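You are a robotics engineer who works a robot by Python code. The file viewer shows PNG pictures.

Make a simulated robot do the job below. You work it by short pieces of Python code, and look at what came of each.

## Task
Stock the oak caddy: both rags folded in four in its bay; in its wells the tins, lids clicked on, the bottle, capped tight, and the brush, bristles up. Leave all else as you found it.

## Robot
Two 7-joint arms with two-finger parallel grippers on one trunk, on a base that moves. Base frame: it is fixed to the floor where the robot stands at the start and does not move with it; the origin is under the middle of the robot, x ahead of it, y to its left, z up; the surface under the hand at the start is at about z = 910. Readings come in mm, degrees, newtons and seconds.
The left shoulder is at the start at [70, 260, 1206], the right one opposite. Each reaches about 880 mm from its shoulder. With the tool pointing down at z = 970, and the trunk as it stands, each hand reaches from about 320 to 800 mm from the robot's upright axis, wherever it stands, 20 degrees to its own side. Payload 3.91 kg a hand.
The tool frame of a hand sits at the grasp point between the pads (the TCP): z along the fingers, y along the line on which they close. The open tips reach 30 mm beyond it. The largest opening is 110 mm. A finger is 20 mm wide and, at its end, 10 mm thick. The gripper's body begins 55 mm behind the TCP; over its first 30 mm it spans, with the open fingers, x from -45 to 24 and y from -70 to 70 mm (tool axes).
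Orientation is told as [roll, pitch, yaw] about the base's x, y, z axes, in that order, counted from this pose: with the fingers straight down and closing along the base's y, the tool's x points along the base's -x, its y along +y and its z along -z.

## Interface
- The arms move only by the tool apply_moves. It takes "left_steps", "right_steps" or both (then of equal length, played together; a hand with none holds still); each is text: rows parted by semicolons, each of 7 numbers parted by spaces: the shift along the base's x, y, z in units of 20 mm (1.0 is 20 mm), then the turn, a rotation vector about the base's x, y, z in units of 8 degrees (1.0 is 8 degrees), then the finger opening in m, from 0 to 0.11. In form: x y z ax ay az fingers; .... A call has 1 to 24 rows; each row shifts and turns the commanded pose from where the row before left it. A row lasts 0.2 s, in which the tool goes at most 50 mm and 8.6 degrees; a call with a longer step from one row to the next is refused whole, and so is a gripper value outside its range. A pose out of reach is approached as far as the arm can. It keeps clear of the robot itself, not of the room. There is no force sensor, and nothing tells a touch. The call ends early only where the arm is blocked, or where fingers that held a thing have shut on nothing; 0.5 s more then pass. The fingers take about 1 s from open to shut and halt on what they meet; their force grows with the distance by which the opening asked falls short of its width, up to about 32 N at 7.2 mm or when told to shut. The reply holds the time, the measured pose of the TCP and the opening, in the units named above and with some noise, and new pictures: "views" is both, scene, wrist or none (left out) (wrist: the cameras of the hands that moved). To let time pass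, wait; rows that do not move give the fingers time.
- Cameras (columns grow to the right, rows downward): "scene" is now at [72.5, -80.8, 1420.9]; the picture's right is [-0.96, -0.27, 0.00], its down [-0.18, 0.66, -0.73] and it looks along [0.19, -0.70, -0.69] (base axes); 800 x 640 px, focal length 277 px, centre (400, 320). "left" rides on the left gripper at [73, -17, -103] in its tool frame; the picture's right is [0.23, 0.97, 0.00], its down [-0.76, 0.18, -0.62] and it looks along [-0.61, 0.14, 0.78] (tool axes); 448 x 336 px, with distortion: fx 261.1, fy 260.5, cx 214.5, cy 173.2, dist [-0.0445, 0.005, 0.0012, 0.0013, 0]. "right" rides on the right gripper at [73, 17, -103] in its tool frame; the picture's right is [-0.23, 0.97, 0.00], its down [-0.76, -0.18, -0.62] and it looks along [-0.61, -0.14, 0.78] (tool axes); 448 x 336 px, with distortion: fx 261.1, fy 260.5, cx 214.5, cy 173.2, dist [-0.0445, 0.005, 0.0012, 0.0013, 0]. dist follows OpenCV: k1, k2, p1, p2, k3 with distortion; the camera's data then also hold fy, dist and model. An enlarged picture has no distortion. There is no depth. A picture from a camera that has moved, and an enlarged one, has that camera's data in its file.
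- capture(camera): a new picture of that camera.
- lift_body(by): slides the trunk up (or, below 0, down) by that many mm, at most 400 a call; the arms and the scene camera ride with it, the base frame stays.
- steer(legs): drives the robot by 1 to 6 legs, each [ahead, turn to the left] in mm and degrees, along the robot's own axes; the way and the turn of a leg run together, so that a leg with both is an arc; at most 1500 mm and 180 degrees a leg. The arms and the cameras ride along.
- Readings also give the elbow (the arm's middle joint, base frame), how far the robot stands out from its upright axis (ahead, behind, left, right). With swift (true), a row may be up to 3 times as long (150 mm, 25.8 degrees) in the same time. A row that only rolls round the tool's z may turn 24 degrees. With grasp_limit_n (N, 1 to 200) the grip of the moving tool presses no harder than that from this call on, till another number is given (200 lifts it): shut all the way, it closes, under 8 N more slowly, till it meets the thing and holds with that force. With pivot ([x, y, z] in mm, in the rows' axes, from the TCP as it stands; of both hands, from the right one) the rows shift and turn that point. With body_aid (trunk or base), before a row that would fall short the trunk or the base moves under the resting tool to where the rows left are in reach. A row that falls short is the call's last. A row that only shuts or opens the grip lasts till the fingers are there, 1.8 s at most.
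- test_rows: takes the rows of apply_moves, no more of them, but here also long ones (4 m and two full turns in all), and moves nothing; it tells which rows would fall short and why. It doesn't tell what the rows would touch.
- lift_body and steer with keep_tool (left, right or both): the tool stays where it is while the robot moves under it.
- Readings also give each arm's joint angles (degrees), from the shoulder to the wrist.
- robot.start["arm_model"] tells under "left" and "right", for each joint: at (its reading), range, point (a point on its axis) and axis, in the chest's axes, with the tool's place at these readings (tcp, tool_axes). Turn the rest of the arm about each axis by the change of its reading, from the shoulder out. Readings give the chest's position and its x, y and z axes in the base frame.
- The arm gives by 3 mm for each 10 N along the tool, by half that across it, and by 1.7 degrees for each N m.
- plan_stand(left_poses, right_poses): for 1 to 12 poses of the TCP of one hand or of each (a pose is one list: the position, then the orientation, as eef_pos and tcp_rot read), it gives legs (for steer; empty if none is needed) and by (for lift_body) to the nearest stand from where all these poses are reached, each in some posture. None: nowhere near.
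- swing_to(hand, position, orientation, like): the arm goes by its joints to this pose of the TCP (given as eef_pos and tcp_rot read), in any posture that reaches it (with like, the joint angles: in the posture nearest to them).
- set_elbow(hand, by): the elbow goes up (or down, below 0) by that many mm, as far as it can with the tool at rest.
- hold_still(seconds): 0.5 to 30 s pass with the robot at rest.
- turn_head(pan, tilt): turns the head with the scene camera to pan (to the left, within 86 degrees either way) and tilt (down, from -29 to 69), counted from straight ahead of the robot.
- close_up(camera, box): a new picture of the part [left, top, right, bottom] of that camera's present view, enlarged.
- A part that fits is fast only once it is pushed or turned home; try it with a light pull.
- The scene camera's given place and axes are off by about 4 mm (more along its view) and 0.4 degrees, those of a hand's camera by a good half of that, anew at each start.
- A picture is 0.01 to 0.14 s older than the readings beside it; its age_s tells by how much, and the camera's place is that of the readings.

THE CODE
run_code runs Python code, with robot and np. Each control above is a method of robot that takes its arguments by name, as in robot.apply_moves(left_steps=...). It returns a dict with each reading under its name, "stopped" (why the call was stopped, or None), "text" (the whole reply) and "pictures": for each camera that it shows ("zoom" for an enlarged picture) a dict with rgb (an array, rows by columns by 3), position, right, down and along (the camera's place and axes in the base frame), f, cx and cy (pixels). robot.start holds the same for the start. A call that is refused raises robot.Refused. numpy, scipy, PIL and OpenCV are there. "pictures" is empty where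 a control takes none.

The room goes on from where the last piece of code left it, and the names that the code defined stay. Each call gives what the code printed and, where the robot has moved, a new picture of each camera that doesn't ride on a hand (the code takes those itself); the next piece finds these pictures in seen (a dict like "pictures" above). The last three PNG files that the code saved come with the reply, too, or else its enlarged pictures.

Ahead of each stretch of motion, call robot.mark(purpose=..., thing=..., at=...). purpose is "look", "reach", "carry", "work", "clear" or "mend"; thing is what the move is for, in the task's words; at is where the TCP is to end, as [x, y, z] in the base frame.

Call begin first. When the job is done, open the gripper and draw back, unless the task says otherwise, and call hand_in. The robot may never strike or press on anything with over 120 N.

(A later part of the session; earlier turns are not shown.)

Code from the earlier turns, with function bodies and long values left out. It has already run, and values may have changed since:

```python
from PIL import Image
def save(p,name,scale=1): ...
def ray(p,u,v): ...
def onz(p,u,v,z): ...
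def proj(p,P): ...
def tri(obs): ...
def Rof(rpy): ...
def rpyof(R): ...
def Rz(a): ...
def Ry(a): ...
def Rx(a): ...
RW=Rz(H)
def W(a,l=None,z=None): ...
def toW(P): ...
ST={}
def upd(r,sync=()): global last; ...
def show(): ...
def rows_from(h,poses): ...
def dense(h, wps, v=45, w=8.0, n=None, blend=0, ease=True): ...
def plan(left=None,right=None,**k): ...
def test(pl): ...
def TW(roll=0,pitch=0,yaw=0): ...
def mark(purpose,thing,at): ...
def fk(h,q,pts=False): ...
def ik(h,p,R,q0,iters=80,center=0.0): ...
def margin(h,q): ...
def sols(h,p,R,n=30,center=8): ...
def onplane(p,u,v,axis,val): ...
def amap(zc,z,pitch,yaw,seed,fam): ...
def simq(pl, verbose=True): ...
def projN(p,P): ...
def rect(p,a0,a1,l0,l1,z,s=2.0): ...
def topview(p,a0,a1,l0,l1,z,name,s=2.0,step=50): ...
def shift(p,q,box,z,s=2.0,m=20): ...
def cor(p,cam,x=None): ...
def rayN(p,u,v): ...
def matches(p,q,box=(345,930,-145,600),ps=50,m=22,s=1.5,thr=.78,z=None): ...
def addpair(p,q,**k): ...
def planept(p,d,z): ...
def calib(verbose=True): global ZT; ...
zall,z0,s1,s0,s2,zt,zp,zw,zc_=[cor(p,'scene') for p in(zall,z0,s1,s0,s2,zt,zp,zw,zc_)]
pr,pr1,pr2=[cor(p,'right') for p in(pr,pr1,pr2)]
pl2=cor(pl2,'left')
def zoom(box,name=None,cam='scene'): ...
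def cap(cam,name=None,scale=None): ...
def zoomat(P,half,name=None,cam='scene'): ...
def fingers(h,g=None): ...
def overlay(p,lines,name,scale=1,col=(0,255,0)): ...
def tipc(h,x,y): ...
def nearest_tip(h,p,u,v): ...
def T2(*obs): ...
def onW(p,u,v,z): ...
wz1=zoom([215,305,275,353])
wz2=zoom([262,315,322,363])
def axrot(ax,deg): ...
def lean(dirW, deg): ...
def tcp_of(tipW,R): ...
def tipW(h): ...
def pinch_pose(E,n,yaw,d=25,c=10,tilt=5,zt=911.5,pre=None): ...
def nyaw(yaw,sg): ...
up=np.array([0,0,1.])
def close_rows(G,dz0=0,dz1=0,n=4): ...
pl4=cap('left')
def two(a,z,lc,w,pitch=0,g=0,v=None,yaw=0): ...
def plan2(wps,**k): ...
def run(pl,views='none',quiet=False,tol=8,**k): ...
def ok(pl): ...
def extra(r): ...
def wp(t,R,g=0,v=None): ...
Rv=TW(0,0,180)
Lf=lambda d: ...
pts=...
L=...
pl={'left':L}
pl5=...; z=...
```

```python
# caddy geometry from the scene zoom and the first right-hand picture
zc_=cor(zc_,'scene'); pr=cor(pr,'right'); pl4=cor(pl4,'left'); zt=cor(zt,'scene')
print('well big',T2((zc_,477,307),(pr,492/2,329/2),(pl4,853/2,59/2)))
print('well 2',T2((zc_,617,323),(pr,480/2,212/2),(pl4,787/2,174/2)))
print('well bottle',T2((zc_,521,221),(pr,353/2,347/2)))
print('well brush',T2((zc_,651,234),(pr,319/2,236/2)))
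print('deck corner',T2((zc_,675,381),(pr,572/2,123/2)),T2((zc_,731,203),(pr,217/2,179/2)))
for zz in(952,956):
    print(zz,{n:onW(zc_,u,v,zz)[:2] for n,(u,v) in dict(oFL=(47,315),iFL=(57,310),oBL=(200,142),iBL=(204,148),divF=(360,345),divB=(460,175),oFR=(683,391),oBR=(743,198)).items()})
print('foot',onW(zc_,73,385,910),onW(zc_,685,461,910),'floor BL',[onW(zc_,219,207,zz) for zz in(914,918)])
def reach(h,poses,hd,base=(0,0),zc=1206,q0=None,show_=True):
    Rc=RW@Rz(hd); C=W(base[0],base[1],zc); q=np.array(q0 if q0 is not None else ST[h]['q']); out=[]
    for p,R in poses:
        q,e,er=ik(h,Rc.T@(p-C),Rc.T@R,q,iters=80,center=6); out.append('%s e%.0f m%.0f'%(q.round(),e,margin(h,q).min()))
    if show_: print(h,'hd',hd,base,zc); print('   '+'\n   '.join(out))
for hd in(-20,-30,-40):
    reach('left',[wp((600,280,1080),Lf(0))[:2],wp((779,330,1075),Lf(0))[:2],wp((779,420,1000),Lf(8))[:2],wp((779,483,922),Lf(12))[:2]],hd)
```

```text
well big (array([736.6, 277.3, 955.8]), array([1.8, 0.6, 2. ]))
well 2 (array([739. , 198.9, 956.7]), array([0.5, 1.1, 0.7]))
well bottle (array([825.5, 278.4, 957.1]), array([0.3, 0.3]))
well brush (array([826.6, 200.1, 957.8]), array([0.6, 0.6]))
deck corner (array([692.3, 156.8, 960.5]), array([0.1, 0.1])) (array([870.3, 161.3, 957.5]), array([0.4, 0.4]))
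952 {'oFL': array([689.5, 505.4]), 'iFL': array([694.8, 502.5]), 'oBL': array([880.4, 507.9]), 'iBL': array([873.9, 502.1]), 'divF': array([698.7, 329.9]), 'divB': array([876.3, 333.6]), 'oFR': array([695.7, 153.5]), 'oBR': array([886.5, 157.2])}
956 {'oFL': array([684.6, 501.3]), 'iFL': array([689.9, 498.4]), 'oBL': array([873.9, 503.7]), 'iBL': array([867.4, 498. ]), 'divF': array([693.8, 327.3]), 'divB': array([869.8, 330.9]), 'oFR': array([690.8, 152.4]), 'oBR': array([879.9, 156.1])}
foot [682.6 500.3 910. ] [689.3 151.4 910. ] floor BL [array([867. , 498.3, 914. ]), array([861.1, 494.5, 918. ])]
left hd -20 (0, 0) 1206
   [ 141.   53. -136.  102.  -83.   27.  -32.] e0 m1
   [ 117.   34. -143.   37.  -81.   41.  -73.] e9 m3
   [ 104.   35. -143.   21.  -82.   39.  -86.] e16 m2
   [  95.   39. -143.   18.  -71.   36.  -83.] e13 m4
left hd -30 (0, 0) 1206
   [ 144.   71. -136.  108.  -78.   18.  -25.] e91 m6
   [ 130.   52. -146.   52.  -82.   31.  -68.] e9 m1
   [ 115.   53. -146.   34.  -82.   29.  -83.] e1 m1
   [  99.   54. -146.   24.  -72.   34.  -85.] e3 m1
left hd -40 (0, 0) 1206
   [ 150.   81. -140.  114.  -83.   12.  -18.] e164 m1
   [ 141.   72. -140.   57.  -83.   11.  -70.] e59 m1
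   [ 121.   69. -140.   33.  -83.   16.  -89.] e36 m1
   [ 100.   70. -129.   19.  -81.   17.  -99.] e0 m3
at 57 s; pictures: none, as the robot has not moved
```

```python
Ff=lambda d,yaw=0: lean((1,0),d)@TW(0,0,-90+yaw)
poses=[wp((560,300,1080),Ff(25))[:2],wp((800,414,1050),Ff(55))[:2],wp((780,414,975),Ff(45))[:2],wp((725,414,926),Ff(22))[:2],wp((720,414,1000),Ff(22))[:2]]
for hd in(14,5,-5,-12): reach('left',poses,hd)
```

```text
left hd 14 (0, 0) 1206
   [ 120.   25. -109.  101.  -67.    3.   64.] e0 m17
   [ 90.  22. -86.  52. -39. -15.   8.] e0 m45
   [ 85.  19. -79.  45. -47. -15.   1.] e0 m37
   [  93.    4. -124.   23.  -54.   27.   20.] e0 m21
   [ 101.    5. -122.   27.  -61.   28.   18.] e0 m23
left hd 5 (0, 0) 1206
   [ 124.   37. -112.  111.  -70.    1.   69.] e0 m14
   [ 90.  39. -85.  68. -41. -21.  13.] e0 m43
   [ 83.  37. -79.  63. -49. -21.   9.] e0 m35
   [ 91.  28. -94.  47. -67.  -3.  14.] e0 m17
   [ 101.   28. -104.   51.  -69.    6.   21.] e0 m15
left hd -5 (0, 0) 1206
   [ 130.   50. -116.  122.  -75.    0.   74.] e0 m9
   [ 90.  57. -85.  81. -43. -24.  17.] e0 m41
   [ 82.  54. -79.  77. -50. -23.  16.] e0 m34
   [ 92.  48. -96.  67. -67.  -6.  24.] e0 m17
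   [ 105.   47. -106.   69.  -70.    1.   28.] e0 m14
left hd -12 (0, 0) 1206
   [ 136.   60. -118.  128.  -81.    0.   77.] e0 m3
   [ 90.  69. -85.  88. -44. -26.  19.] e0 m40
   [ 80.  67. -78.  85. -50. -24.  19.] e0 m34
   [ 93.  60. -95.  75. -68.  -8.  26.] e0 m16
   [ 108.   60. -106.   78.  -72.   -2.   30.] e0 m12
at 57 s; pictures: none, as the robot has not moved
```

```python
G=pinch_pose((441,137),(0,-1),180,d=35,c=8,tilt=6,zt=910.3)
G['p1']=G['p0']+(G['p1']-G['p0'])*0.4
pl=plan(left=[(G['p0']+up*18,G['R'],G['g']),(G['p0'],None,None,10)],v=30)
if ok(pl):
    mark('reach','pink rag (folded)',G['p0']); run(pl); print(tipW('left'))
    cap('left','l0.png')
    run({'left':close_rows(G,0,0.5)}); print(tipW('left'))
    cap('left','l.png'); z=zoomat(W(440,100,920),70,'z.png')
```

```text
every row is in reach
left W [441.1 126.7 942.9] rpyW [  5.6   0.1 180. ] gap 42.3 err [0.1 0.  2.8] q [104.5, 4.9, -111.0, 104.4, -61.7, 9.6, -4.2] elbW [ 364.   361.6 1291. ]
right W [ 452.5 -171.4 1050.3] rpyW [  -0.1    0.2 -159.6] gap 39.8 err [-0.6  0.3  0.3] q [130.4, 40.8, -122.0, 134.7, -66.4, 18.4, -7.3] elbW [ 419.1 -398.7 1391. ]
t 58.6 base [0.3, -5.5, -81.6] chestW [  -0.6   -0.1 1206.6] stopped None
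[441.1 123.7 913. ]
left W [440.7 118.7 942.3] rpyW [   5.7    0.4 -179.9] gap 6.1 err [-0.3 -0.2  1.9] q [104.3, 4.0, -110.6, 104.3, -61.8, 9.1, -3.3] elbW [ 366.6  355.8 1290. ]
right W [ 452.8 -171.6 1050.1] rpyW [  -0.1    0.2 -159.6] gap 39.8 err [-0.3  0.2  0.1] q [130.5, 40.8, -122.0, 134.7, -66.4, 18.4, -7.3] elbW [ 419.1 -398.7 1391. ]
t 59.8 base [0.3, -5.5, -81.6] chestW [  -0.2   -0.2 1206.4] stopped None
[440.9 115.7 912.4]
at 60 s; pictures: scene, l0.png, l.png, z.png
```

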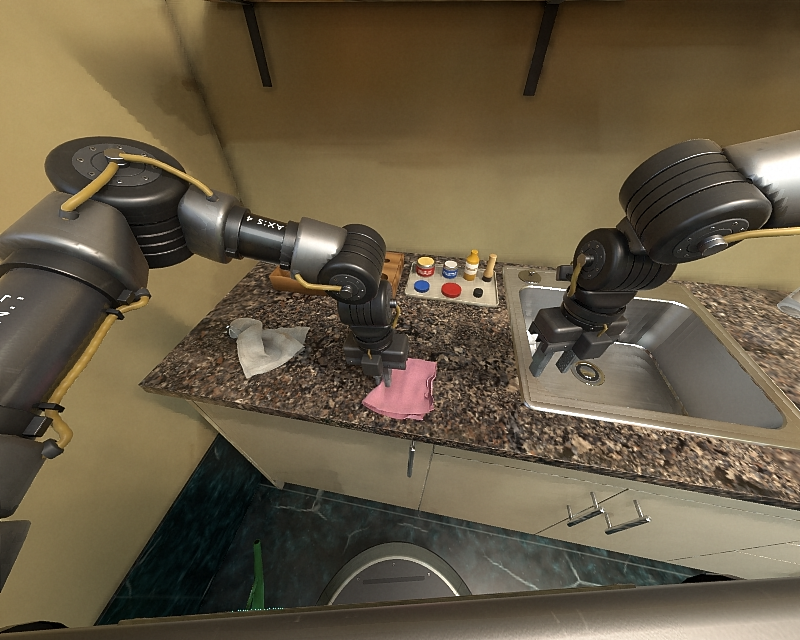

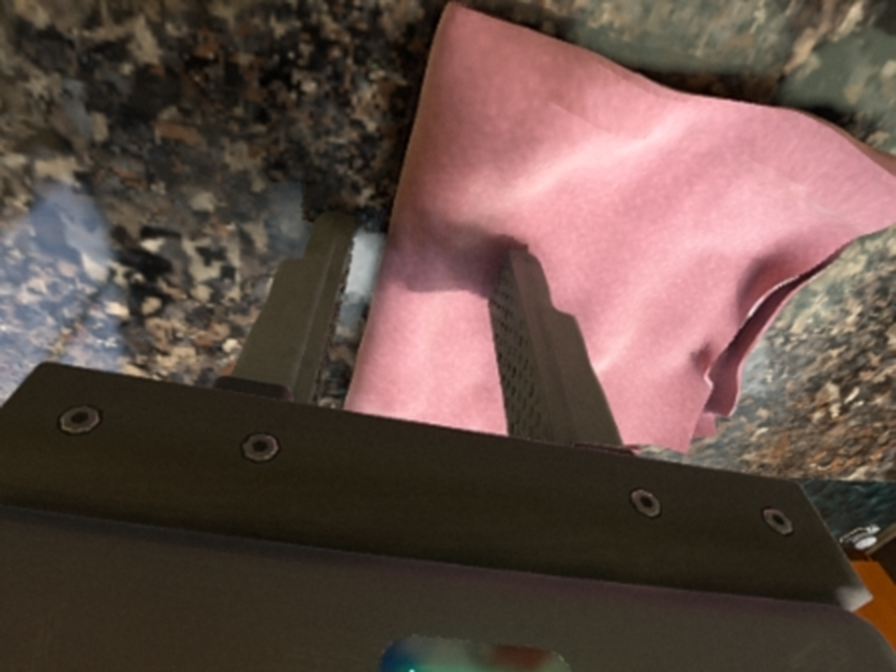

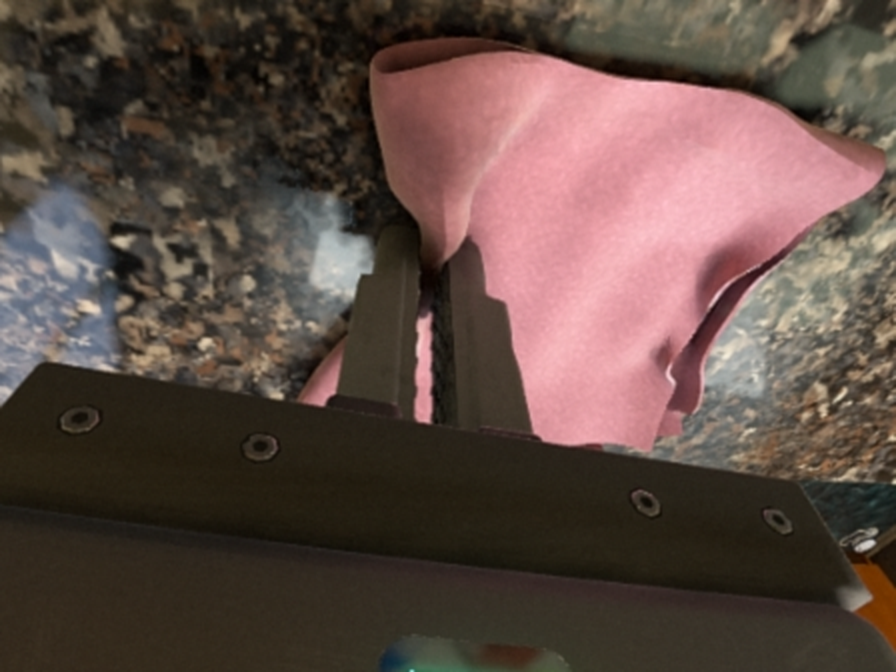

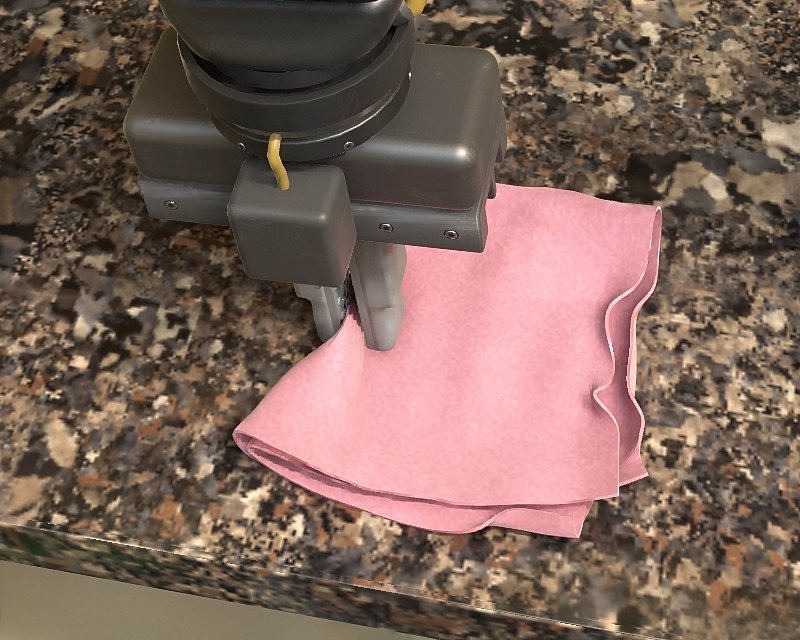

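```python
pl=plan(left=[wp((441,112,960),Lf(-5)),wp((455,130,1040),lean((1,0),4)@TW(0,0,195)),wp((600,320,1090),Ff(28,-25)),wp((785,414,1080),Ff(48))],v=35,blend=1.5)
print(len(pl['left']))
if ok(pl):
    mark('carry','pink rag',pl['left'][-1][0]); run(pl)
    pl5=cap('left','l.png'); z=zoomat(W(780,414,1000),80,'z.png')
```

```text
18
every row is in reach
left W [ 762.3  414.5 1100.2] rpyW [ 47.8   0.5 -89.9] gap 5.0 err [-0.4  0.5  0.1] q [103.2, 18.9, -107.7, 51.0, -42.6, 0.0, 24.1] elbW [ 332.6  447.9 1280. ]
right W [ 453.1 -171.1 1050. ] rpyW [  -0.1    0.2 -159.6] gap 39.8 err [-0.1  0.7  0. ] q [130.6, 40.7, -121.9, 134.6, -66.5, 18.6, -7.3] elbW [ 419.1 -398.7 1391. ]
t 63.8 base [0.3, -5.5, -81.6] chestW [   0.2    0.2 1205.2] stopped None
at 65 s; pictures: scene, l.png, z.png
```

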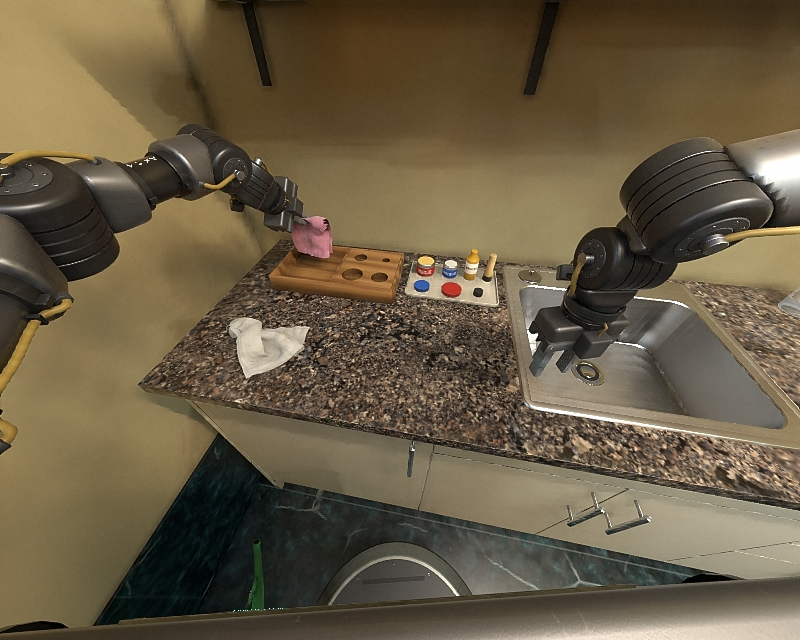

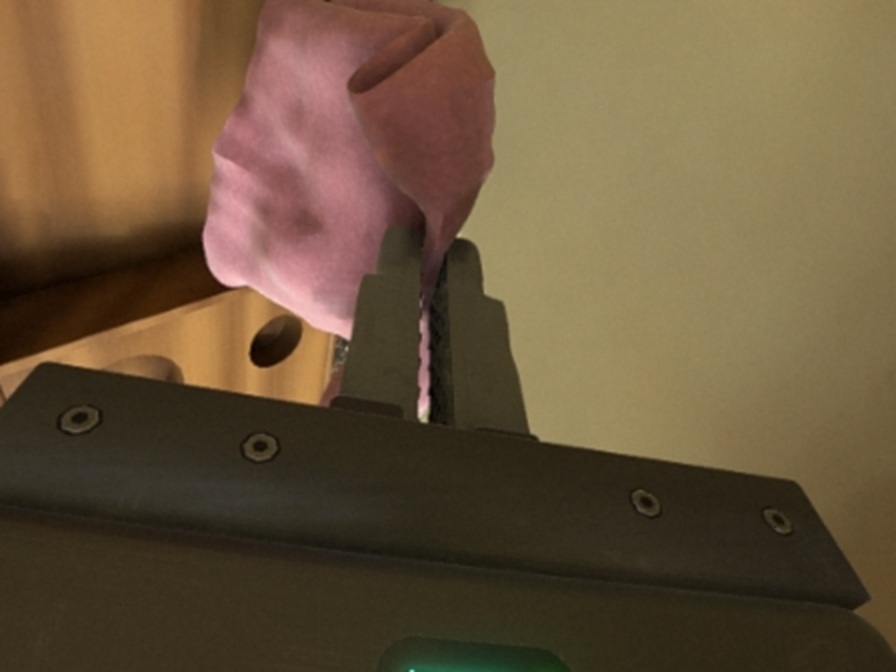

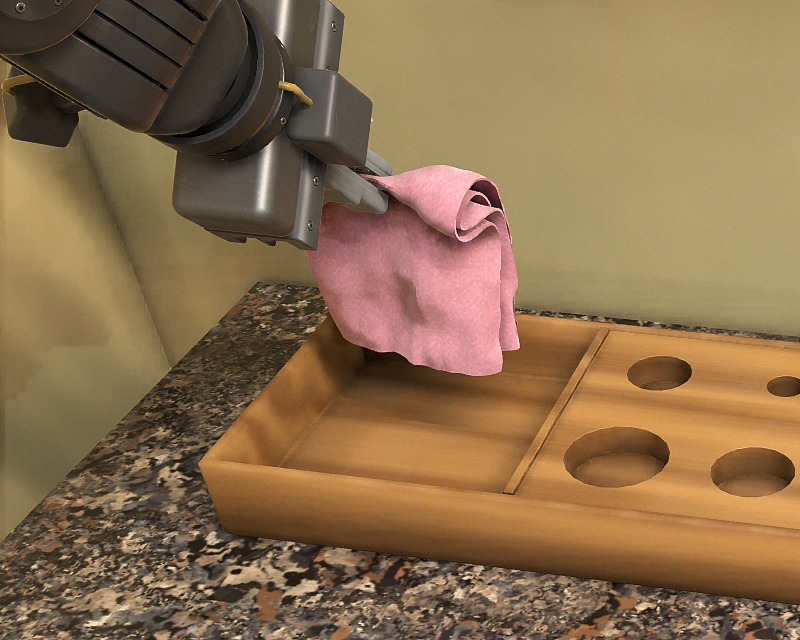

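```python
print('tip',tipW('left'))
for l in(345,352,360): print('R corner',onplane(z,462,241,1,l),'R bottom',onplane(z,502,374,1,l),onplane(z,519,349,1,l))
for l in(468,476,484): print('L corner',onplane(pl5,350/2,93/2,1,l),'L bottom',onplane(z,345,338,1,l),onplane(pl5,262/2,5/2,1,l))
print(T2((z,502,374),(pl5,225/2,285/2)))
```

```text
tip [ 784.5  414.7 1080. ]
R corner [ 738.4  345.  1078.6] R bottom [753.8 345.  991.9] [780.2 345.  992.2]
R corner [ 751.8  352.  1071.2] R bottom [767.5 352.  982.6] [794.5 352.  982.9]
R corner [ 767.1  360.  1062.8] R bottom [783.3 360.  972. ] [810.9 360.  972.3]
L corner [ 728.1  468.  1096.6] L bottom [803.1 468.  970.9] [ 754.3  468.  1034.4]
L corner [ 705.7  476.  1120.7] L bottom [815.3 476.  962.9] [ 721.6  476.  1083.2]
L corner [ 683.4  484.  1144.9] L bottom [827.6 484.  954.9] [ 688.8  484.  1131.9]
(array([773. , 352.8, 982.1]), array([2.9, 2.9]))
at 65 s; pictures: none, as the robot has not moved
```

```python
lb=415
pl=plan(left=[wp((850,lb,1050),Ff(62)),wp((853,lb,1010),Ff(62)),wp((815,lb,996),Ff(53)),wp((772,lb,965),Ff(40)),wp((746,lb,928),Ff(25))],v=20,w=6,blend=.7)
print(len(pl['left']))
if ok(pl):
    mark('carry','pink rag',pl['left'][-1][0]); run(pl)
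    pl5=cap('left','l.png'); z=zoomat(W(780,414,940),60,'z.png')
```

```text
14
every row is in reach
left W [732.8 416.2 955. ] rpyW [ 24.9   0.  -90. ] gap 4.9 err [-0.5  1.2 -0.2] q [90.9, 0.1, -132.8, 14.2, -47.4, 35.2, 23.8] elbW [ 379.4  337.9 1192. ]
right W [ 453.1 -170.8 1050.1] rpyW [  -0.1    0.2 -159.6] gap 39.8 err [-0.1  1.   0.1] q [130.4, 40.7, -122.0, 134.6, -66.4, 18.4, -7.2] elbW [ 419.1 -398.7 1391. ]
t 68.0 base [0.3, -5.5, -81.6] chestW [  -0.     0.4 1206.6] stopped None
at 68 s; pictures: scene, l.png, z.png
```

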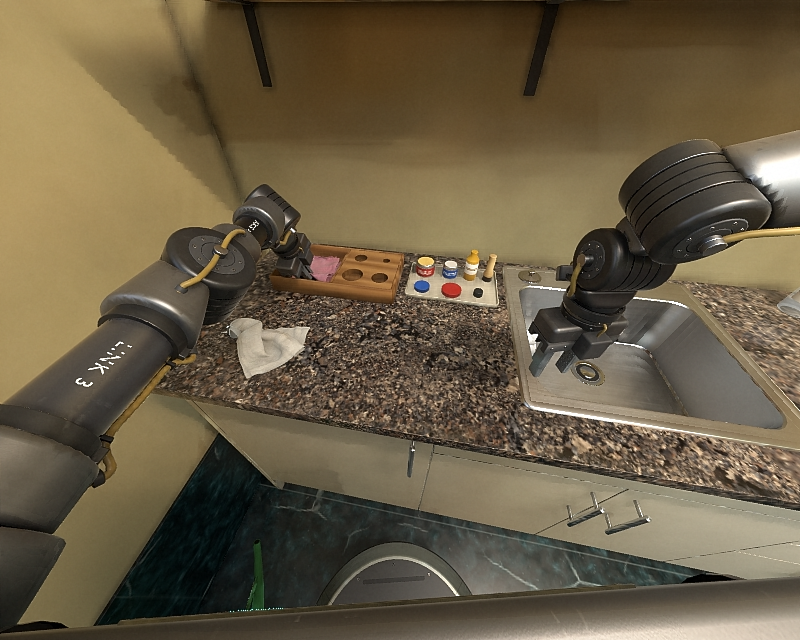

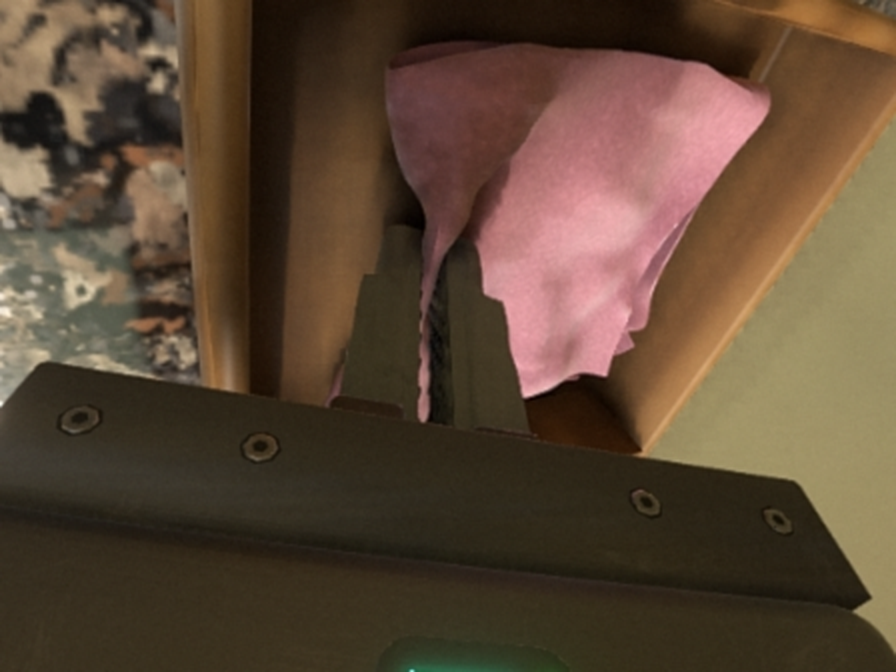

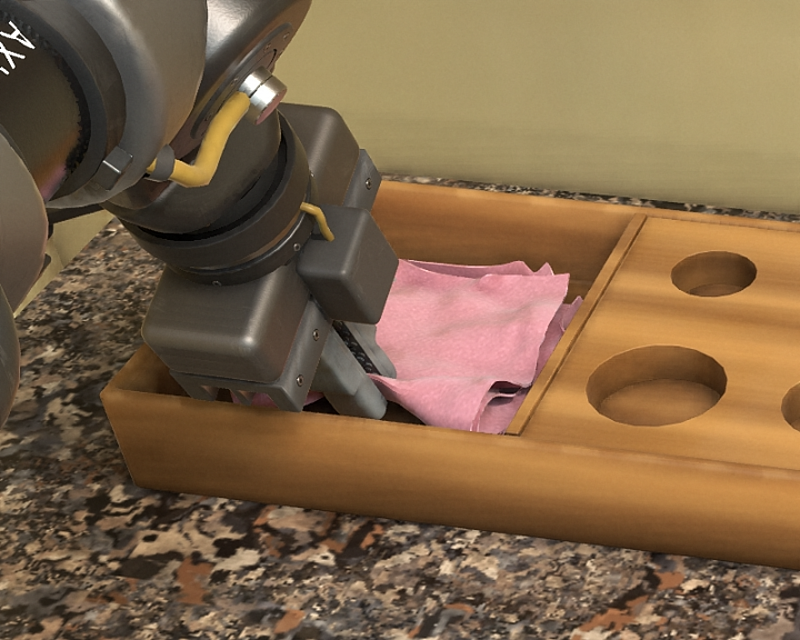

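```python
L=[wp((744,lb,928),Ff(25),0),wp((744,lb,928),Ff(25),16),wp((744,lb,929),Ff(25),28),wp((743,lb,932),Ff(25),28),wp((740,lb,945),Ff(25),30),wp((734,lb,970),Ff(25),32)]
mark('clear','pink rag',L[-1][0]); r=run({'left':L},quiet=True)
pl=plan(left=[wp((690,418,1020),Ff(23),35),wp((450,425,1040),TW(0,0,-45),40)],v=40,blend=1)
if not r.get('bad') and ok(pl):
    mark('reach','white rag corners',pl['left'][-1][0]); run(pl)
    pl6=cap('left','l.png'); z=zoomat(W(780,414,930),50,'z.png'); 
    Image.fromarray(np.hstack([wz2['rgb'],wz1['rgb']])).save('w.png')
```

```text
every row is in reach
left W [ 449.6  426.  1069.6] rpyW [  0.   -0.1 -45.1] gap 38.9 err [-0.4  1.  -0.4] q [124.3, 34.7, -123.1, 99.1, -73.6, 25.4, 91.0] elbW [ 229.8  524.4 1375. ]
right W [ 453.5 -171.  1049.8] rpyW [  -0.1    0.2 -159.6] gap 39.8 err [ 0.3  0.7 -0.2] q [130.6, 40.7, -122.0, 134.6, -66.4, 18.6, -7.3] elbW [ 419.1 -398.7 1391. ]
t 72.5 base [0.3, -5.5, -81.6] chestW [   0.6    0.3 1205.5] stopped None
at 73 s; pictures: scene, l.png, z.png, w.png
```

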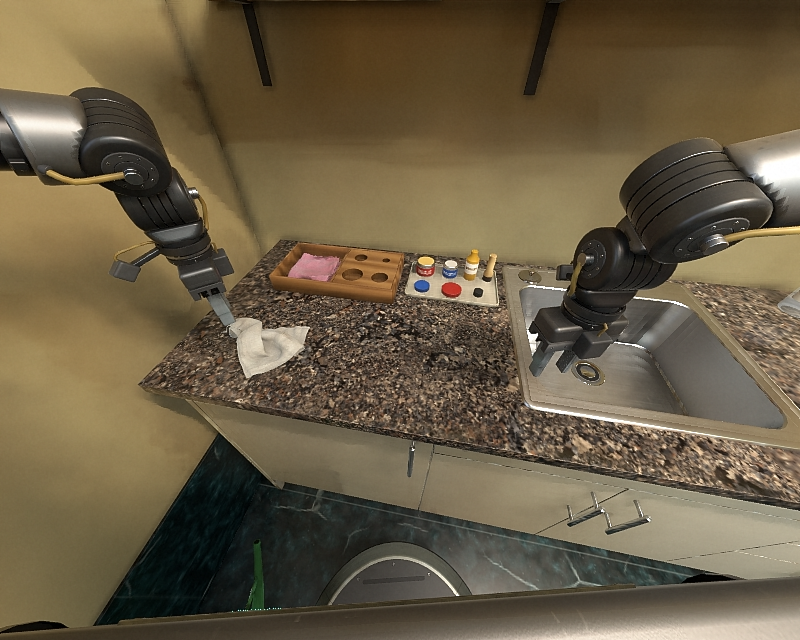

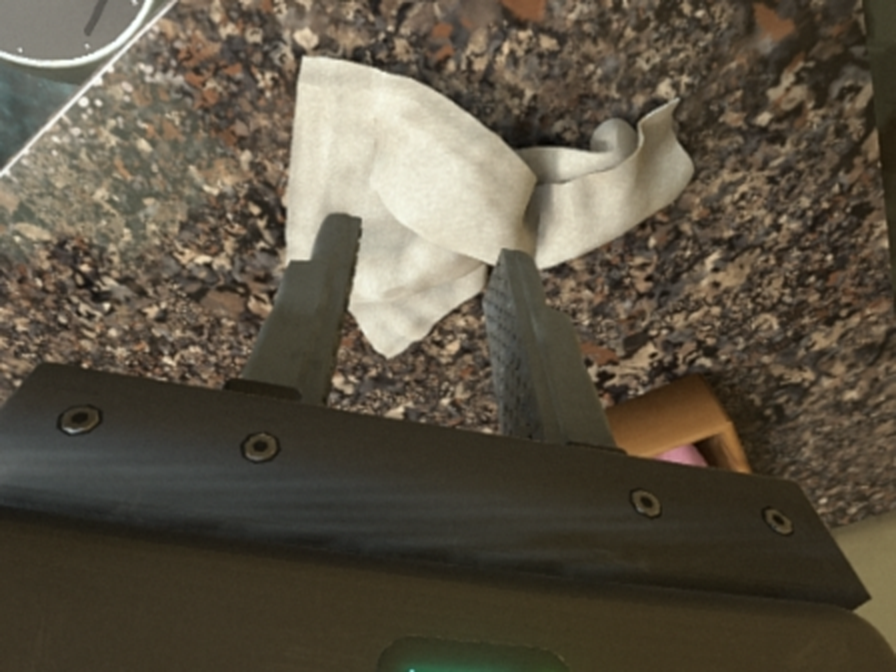

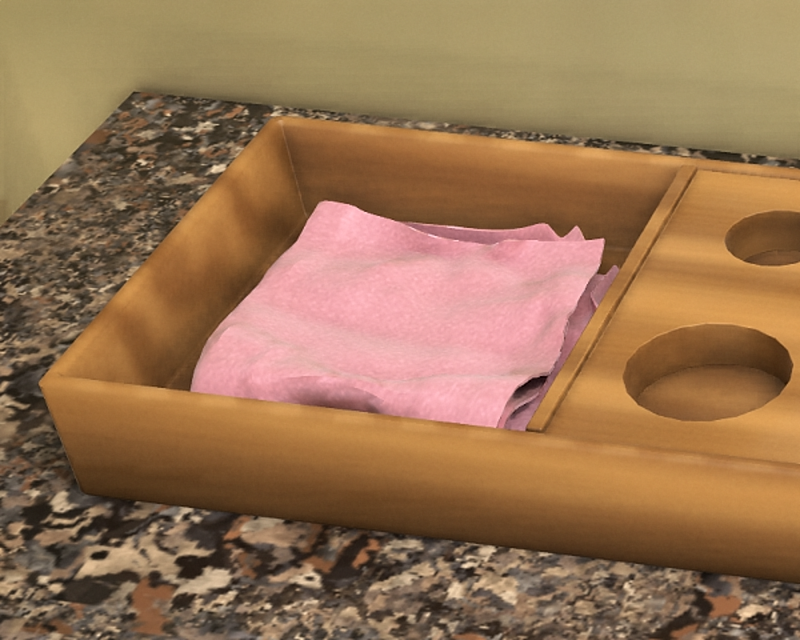

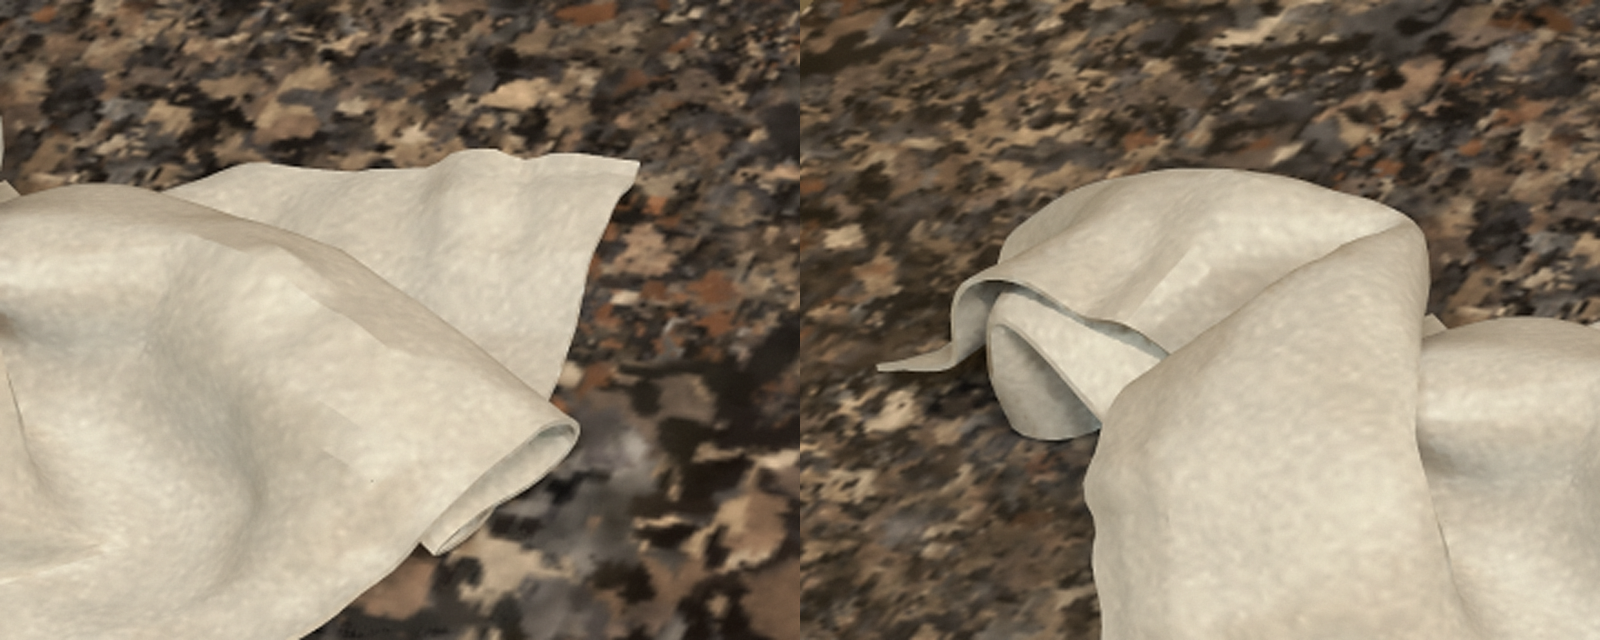

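```python
zpink=z
print('A',T2((zw,268,533),(pl6,301/2,56/2),(pl2,452/2,252/2)) if False else T2((cor(zw,'scene'),268,533),(pl6,301/2,56/2),(cor(pl2,'left'),452/2,252/2)))
print('B',T2((wz2,639,162),(pl6,388/2,358/2),(cor(pl2,'left'),561/2,421/2)))
topview(zoom([225,305,325,385]),380,580,310,510,914,'t.png',s=4.5,step=20)
for hd in(32,36,40):
    reach('right',[wp((549,352,911),TW(0,0,184))[:2],wp((549,352,1000),TW(0,0,184))[:2]],hd)
    reach('left',[wp((412,410,911),TW(0,0,-39))[:2]],hd)
```

```text
A (array([390.1, 397.1, 919.2]), array([0.1, 0.7, 0.6]))
B (array([553.8, 330.9, 919.2]), array([0.5, 1. , 1. ]))
right hd 32 (0, 0) 1206
   [ 100.  -21. -143.   35.  -57.   50.    6.] e0 m2
   [ 110.  -21. -146.   40.  -55.   59.    9.] e0 m1
left hd 32 (0, 0) 1206
   [ 104.   13. -116.   87.  -68.   15.   93.] e0 m16
right hd 36 (0, 0) 1206
   [  99.  -13. -128.   40.  -68.   36.   -1.] e0 m10
   [ 110.  -13. -134.   45.  -67.   48.    2.] e0 m10
left hd 36 (0, 0) 1206
   [ 103.    7. -116.   81.  -68.   17.   89.] e0 m16
right hd 40 (0, 0) 1206
   [ 100.   -3. -121.   51.  -71.   27.    2.] e0 m13
   [ 111.   -5. -127.   53.  -71.   39.    4.] e0 m13
left hd 40 (0, 0) 1206
   [ 103.    0. -116.   74.  -68.   19.   86.] e0 m16
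at 73 s; pictures: t.png
```

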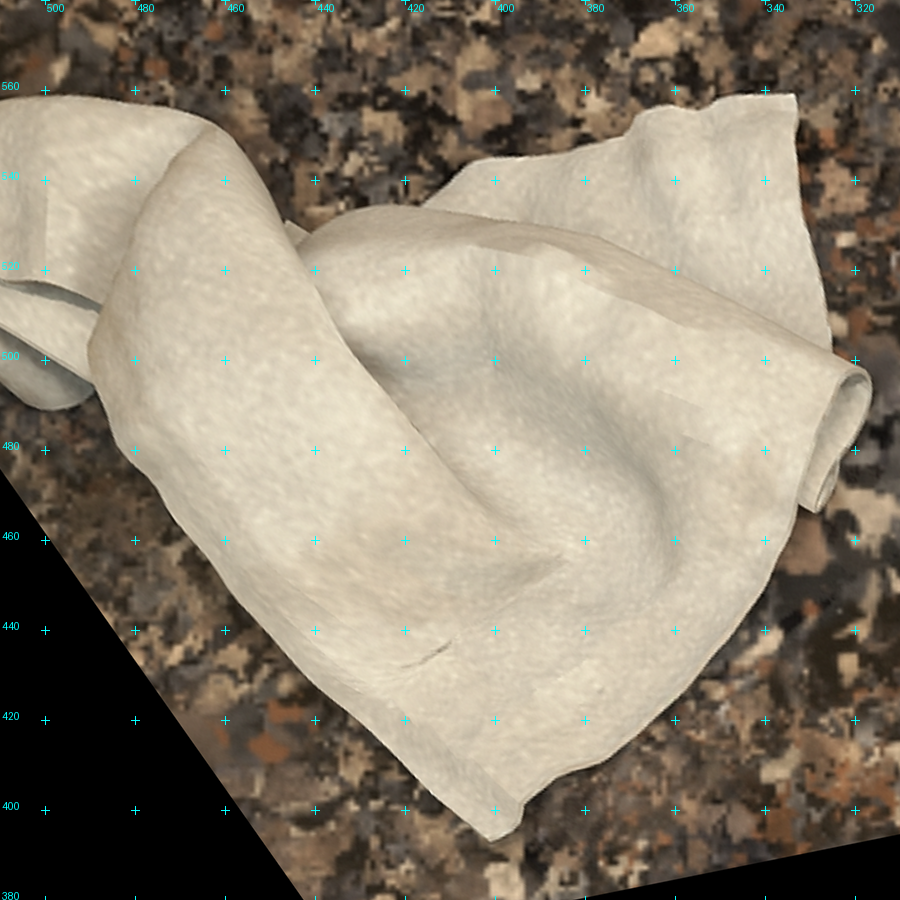

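```python
GL=pinch_pose((398.6,387.3),nyaw(-48,1),-48,d=26,c=9,tilt=2,zt=908.3)
GR=pinch_pose((541,329.4),nyaw(187,-1),187,d=26,c=9,tilt=2,zt=908.3)
for G in(GL,GR): G['p1']=G['p0']+(G['p1']-G['p0'])*0.4
mark('reach','white rag corners',GR['p0'])
r=robot.steer(legs=[[0,22]],keep_tool='left'); upd(r,('left','right')); print(extra(r)); show()
pl=plan(left=[(GL['p0']+up*32,GL['R'],GL['g'])],right=[(GR['p0']+up*75+W(-10,-60,0),GR['R'],GR['g']),(GR['p0']+up*32,GR['R'],GR['g'])],blend=1)
if ok(pl):
    run(pl)
    pl6=cap('left','l.png'); pr6=cap('right','r.png'); z=zoomat(W(470,360,930),70,'z.png')
```

```text
[]
left W [ 450.5  424.5 1070.1] rpyW [ -0.1   0.2 -44.9] gap 38.9 err [0. 0. 0.] q [116.9, -0.6, -122.5, 66.0, -71.3, 37.6, 74.4] elbW [ 202.8  429.4 1363. ]
right W [ 484.    10.4 1050.1] rpyW [  -0.1    0.1 -137.8] gap 39.8 err [0. 0. 0.] q [130.1, 40.8, -121.4, 134.6, -66.9, 18.5, -7.2] elbW [ 538.9 -213.3 1390. ]
t 76.7 base [-0.6, -3.0, -59.8] chestW [   0.1    0.2 1206.6] stopped None
every row is in reach
left W [403.9 391.4 970.3] rpyW [  1.9   0.1 -48. ] gap 35.8 err [-0.2 -0.9  0. ] q [108.4, 6.9, -116.7, 88.4, -66.0, 17.0, 87.6] elbW [ 189.9  479.4 1313. ]
right W [540.2 336.4 970. ] rpyW [  -2.    -0.1 -172.8] gap 33.8 err [ 0.2 -0.4 -0.3] q [105.5, -6.2, -125.4, 57.2, -63.5, 32.5, 5.4] elbW [ 465.9   96.1 1289. ]
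t 78.9 base [-0.7, -3.0, -59.8] chestW [   0.3   -0.2 1206.6] stopped None
at 79 s; pictures: scene, l.png, r.png, z.png
```

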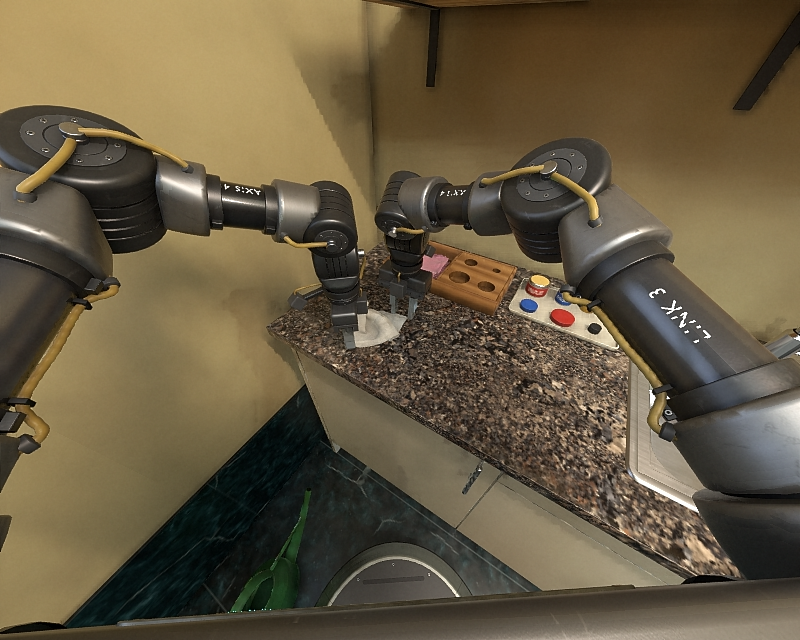

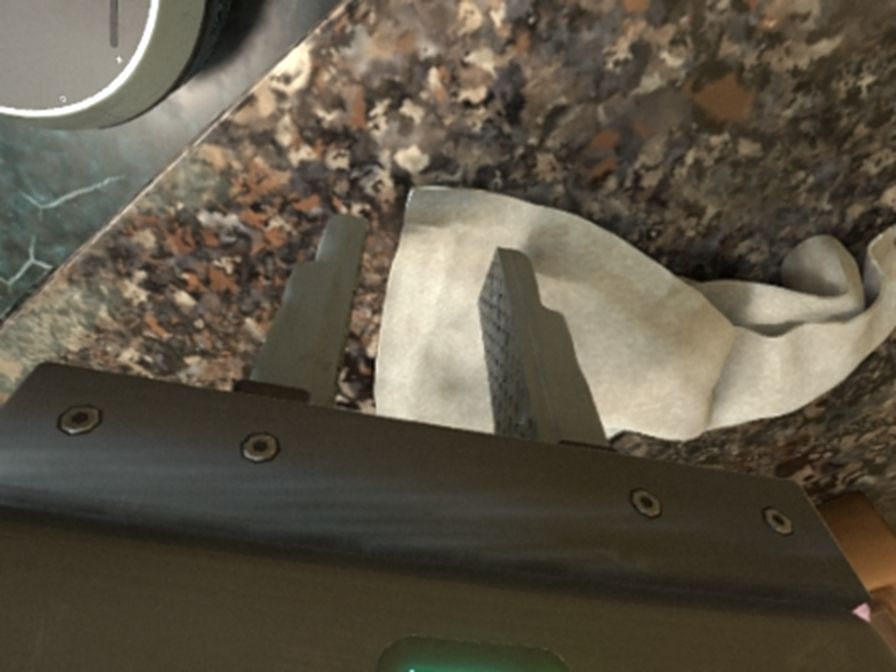

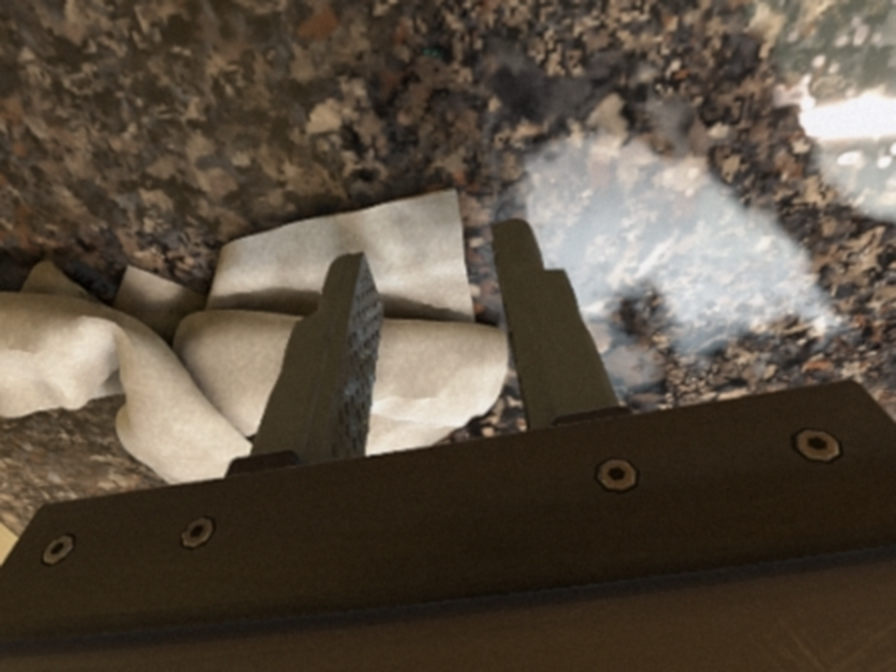

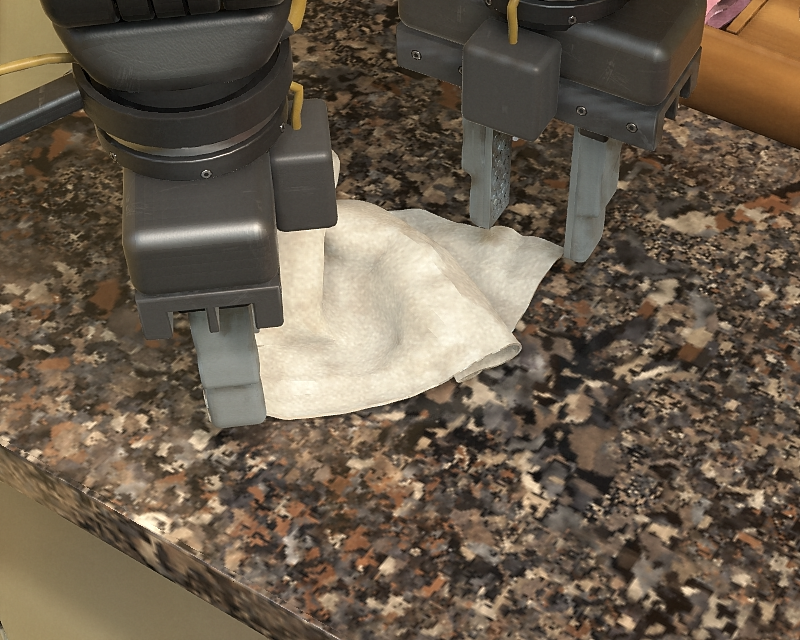

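```python
A_=onW(pl6,412/2,187/2,919); B_=onW(pr6,456/2,189/2,919); print(A_,B_, T2((pr6,456/2,189/2),(wz2,639,162)))
if np.linalg.norm(A_[:2]-[390,397])<4 and np.linalg.norm(B_[:2]-[554,331])<4:
    pl=plan(left=[(GL['p0']+up*10,None,None),(GL['p0'],None,None,8)],right=[(GR['p0']+up*10,None,None),(GR['p0'],None,None,8)],v=22)
    run(pl); print(tipW('left'),tipW('right'))
    mark('work','white rag (pinch corners)',GL['p1'])
    run({'left':close_rows(GL,-.5,0),'right':close_rows(GR,-.5,0)})
    cap('left','l.png'); cap('right','r.png'); z=zoomat(W(470,360,930),70,'z.png')
```

```text
[390.6 396.2 919. ] [553.4 329.9 919. ] (array([553.7, 330.1, 920.1]), array([0.3, 0.3]))
left W [404.2 391.8 941. ] rpyW [  2.    0.1 -48. ] gap 35.8 err [ 0.1 -0.4  2.7] q [105.7, 6.2, -118.9, 87.6, -63.5, 14.8, 87.7] elbW [ 196.  479. 1295.]
right W [540.5 337.  941. ] rpyW [  -2.1    0.2 -172.8] gap 33.7 err [0.4 0.2 2.7] q [102.4, -6.3, -125.9, 56.4, -61.8, 30.0, 5.6] elbW [ 469.6   99.5 1269. ]
t 79.9 base [-0.6, -3.0, -59.8] chestW [  -0.6   -0.3 1206.6] stopped None
[404.9 392.6 911. ] [540.5 338.1 911. ]
left W [407.3 394.8 941.2] rpyW [  2.3  -0.1 -47.9] gap 2.9 err [-1.4 -1.7  3.2] q [105.7, 6.2, -119.0, 86.8, -63.3, 14.8, 87.0] elbW [ 197.   479.1 1294. ]
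right W [539.3 341.8 941.2] rpyW [  -2.4    0.2 -172.9] gap 3.2 err [-0.  -1.2  3.2] q [102.1, -7.2, -126.3, 54.8, -61.7, 30.7, 5.2] elbW [ 465.3  103.1 1266. ]
t 81.1 base [-0.7, -2.9, -59.8] chestW [  -1.    -0.8 1206.4] stopped None
at 81 s; pictures: scene, l.png, r.png, z.png
```

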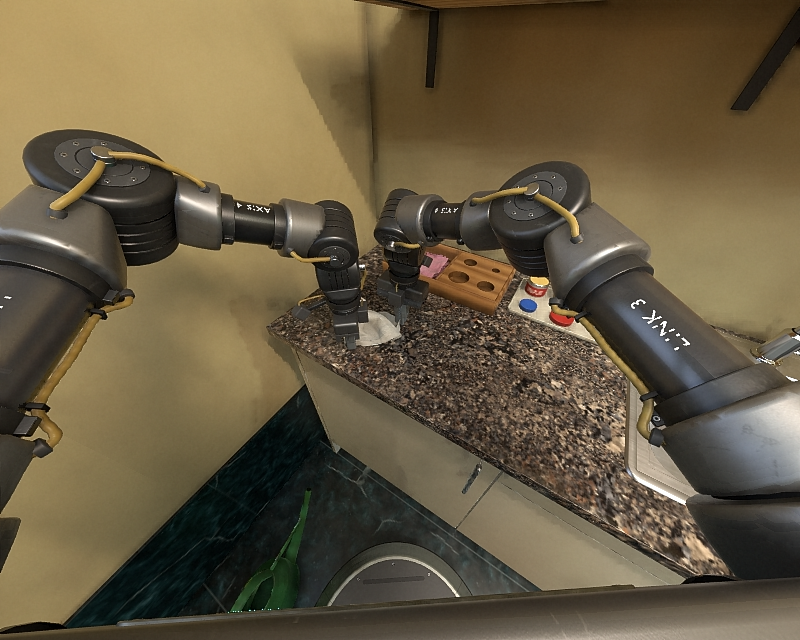

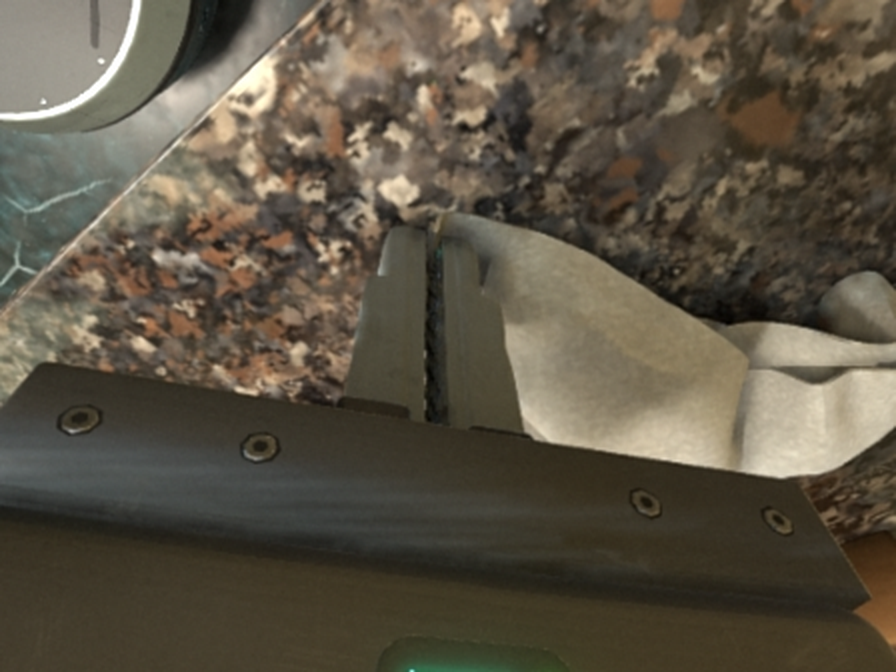

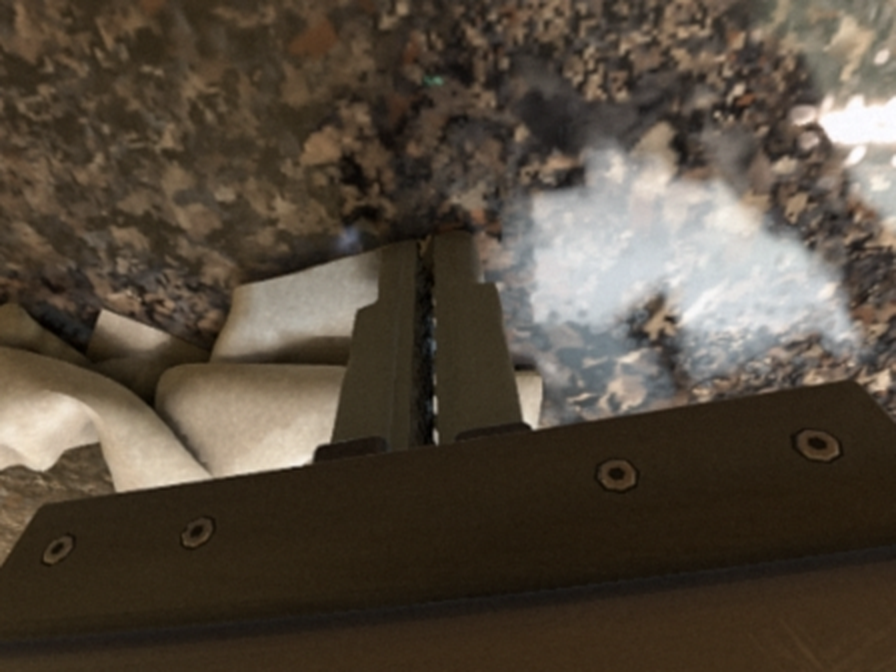

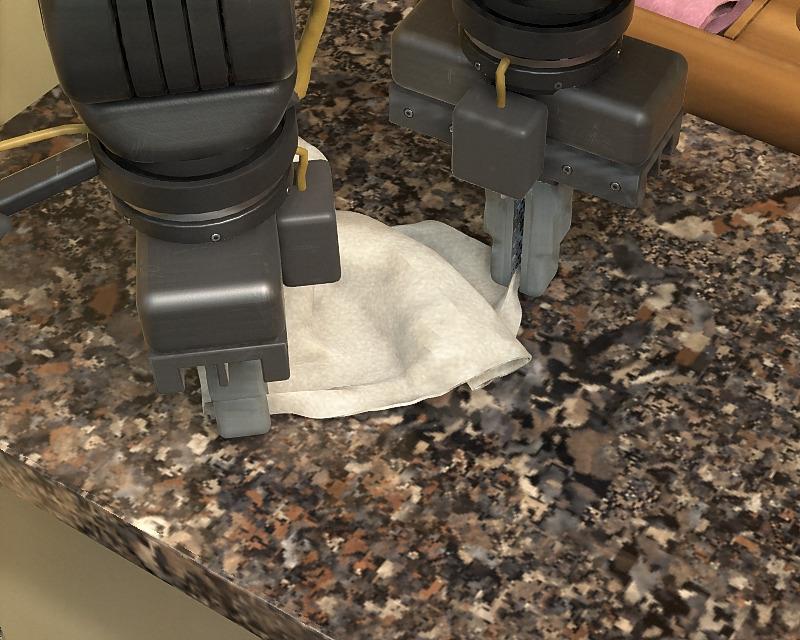

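```python
def two(a,z,lc,w,pitch=0,g=0,v=None,yaw=0,ry=180):
    Rl=lean((1,0),pitch)@TW(0,0,-90+yaw); Rr=lean((1,0),pitch)@TW(0,0,-90+yaw+ry)
    d=np.array([-np.sin(np.radians(yaw)),np.cos(np.radians(yaw)),0])*w/2; c=np.array([a,lc,z],float)
    return wp(c+d,Rl,g,v),wp(c-d,Rr,g,v)
cc=Rz(22)@np.array([400,108,0.]); e=two(cc[0],1190,cc[1],205,yaw=22)
pl=plan(left=[wp((404,393,975),TW(0,0,-50)),e[0]],right=[wp((545,325,975),TW(0,0,175)),e[1]],v=30,blend=1)
print(len(pl['left']))
if ok(pl):
    mark('work','white rag (spread)',pl['left'][-1][0]); run(pl)
    pl6=cap('left','l.png'); pr6=cap('right','r.png'); z=zoomat(W(cc[0],cc[1],1080),190,'z.png')
```

```text
15
every row is in reach
left W [ 291.8  344.6 1219.4] rpyW [  0.1  -0.1 -68.1] gap 2.7 err [-0.2 -0.5 -0.6] q [142.9, 15.0, -110.8, 107.1, -68.6, 46.7, 78.0] elbW [  54.6  445.3 1498. ]
right W [ 369.2  155.5 1219.4] rpyW [  0.   -0.1 111.9] gap 2.7 err [ 0.4  0.6 -0.6] q [141.0, 15.7, -100.1, 114.6, -71.0, 46.1, 116.4] elbW [ 444.7  -89.8 1493. ]
t 84.5 base [-0.7, -3.0, -59.8] chestW [   0.5    0.8 1206.6] stopped None
at 87 s; pictures: scene, l.png, r.png, z.png
```

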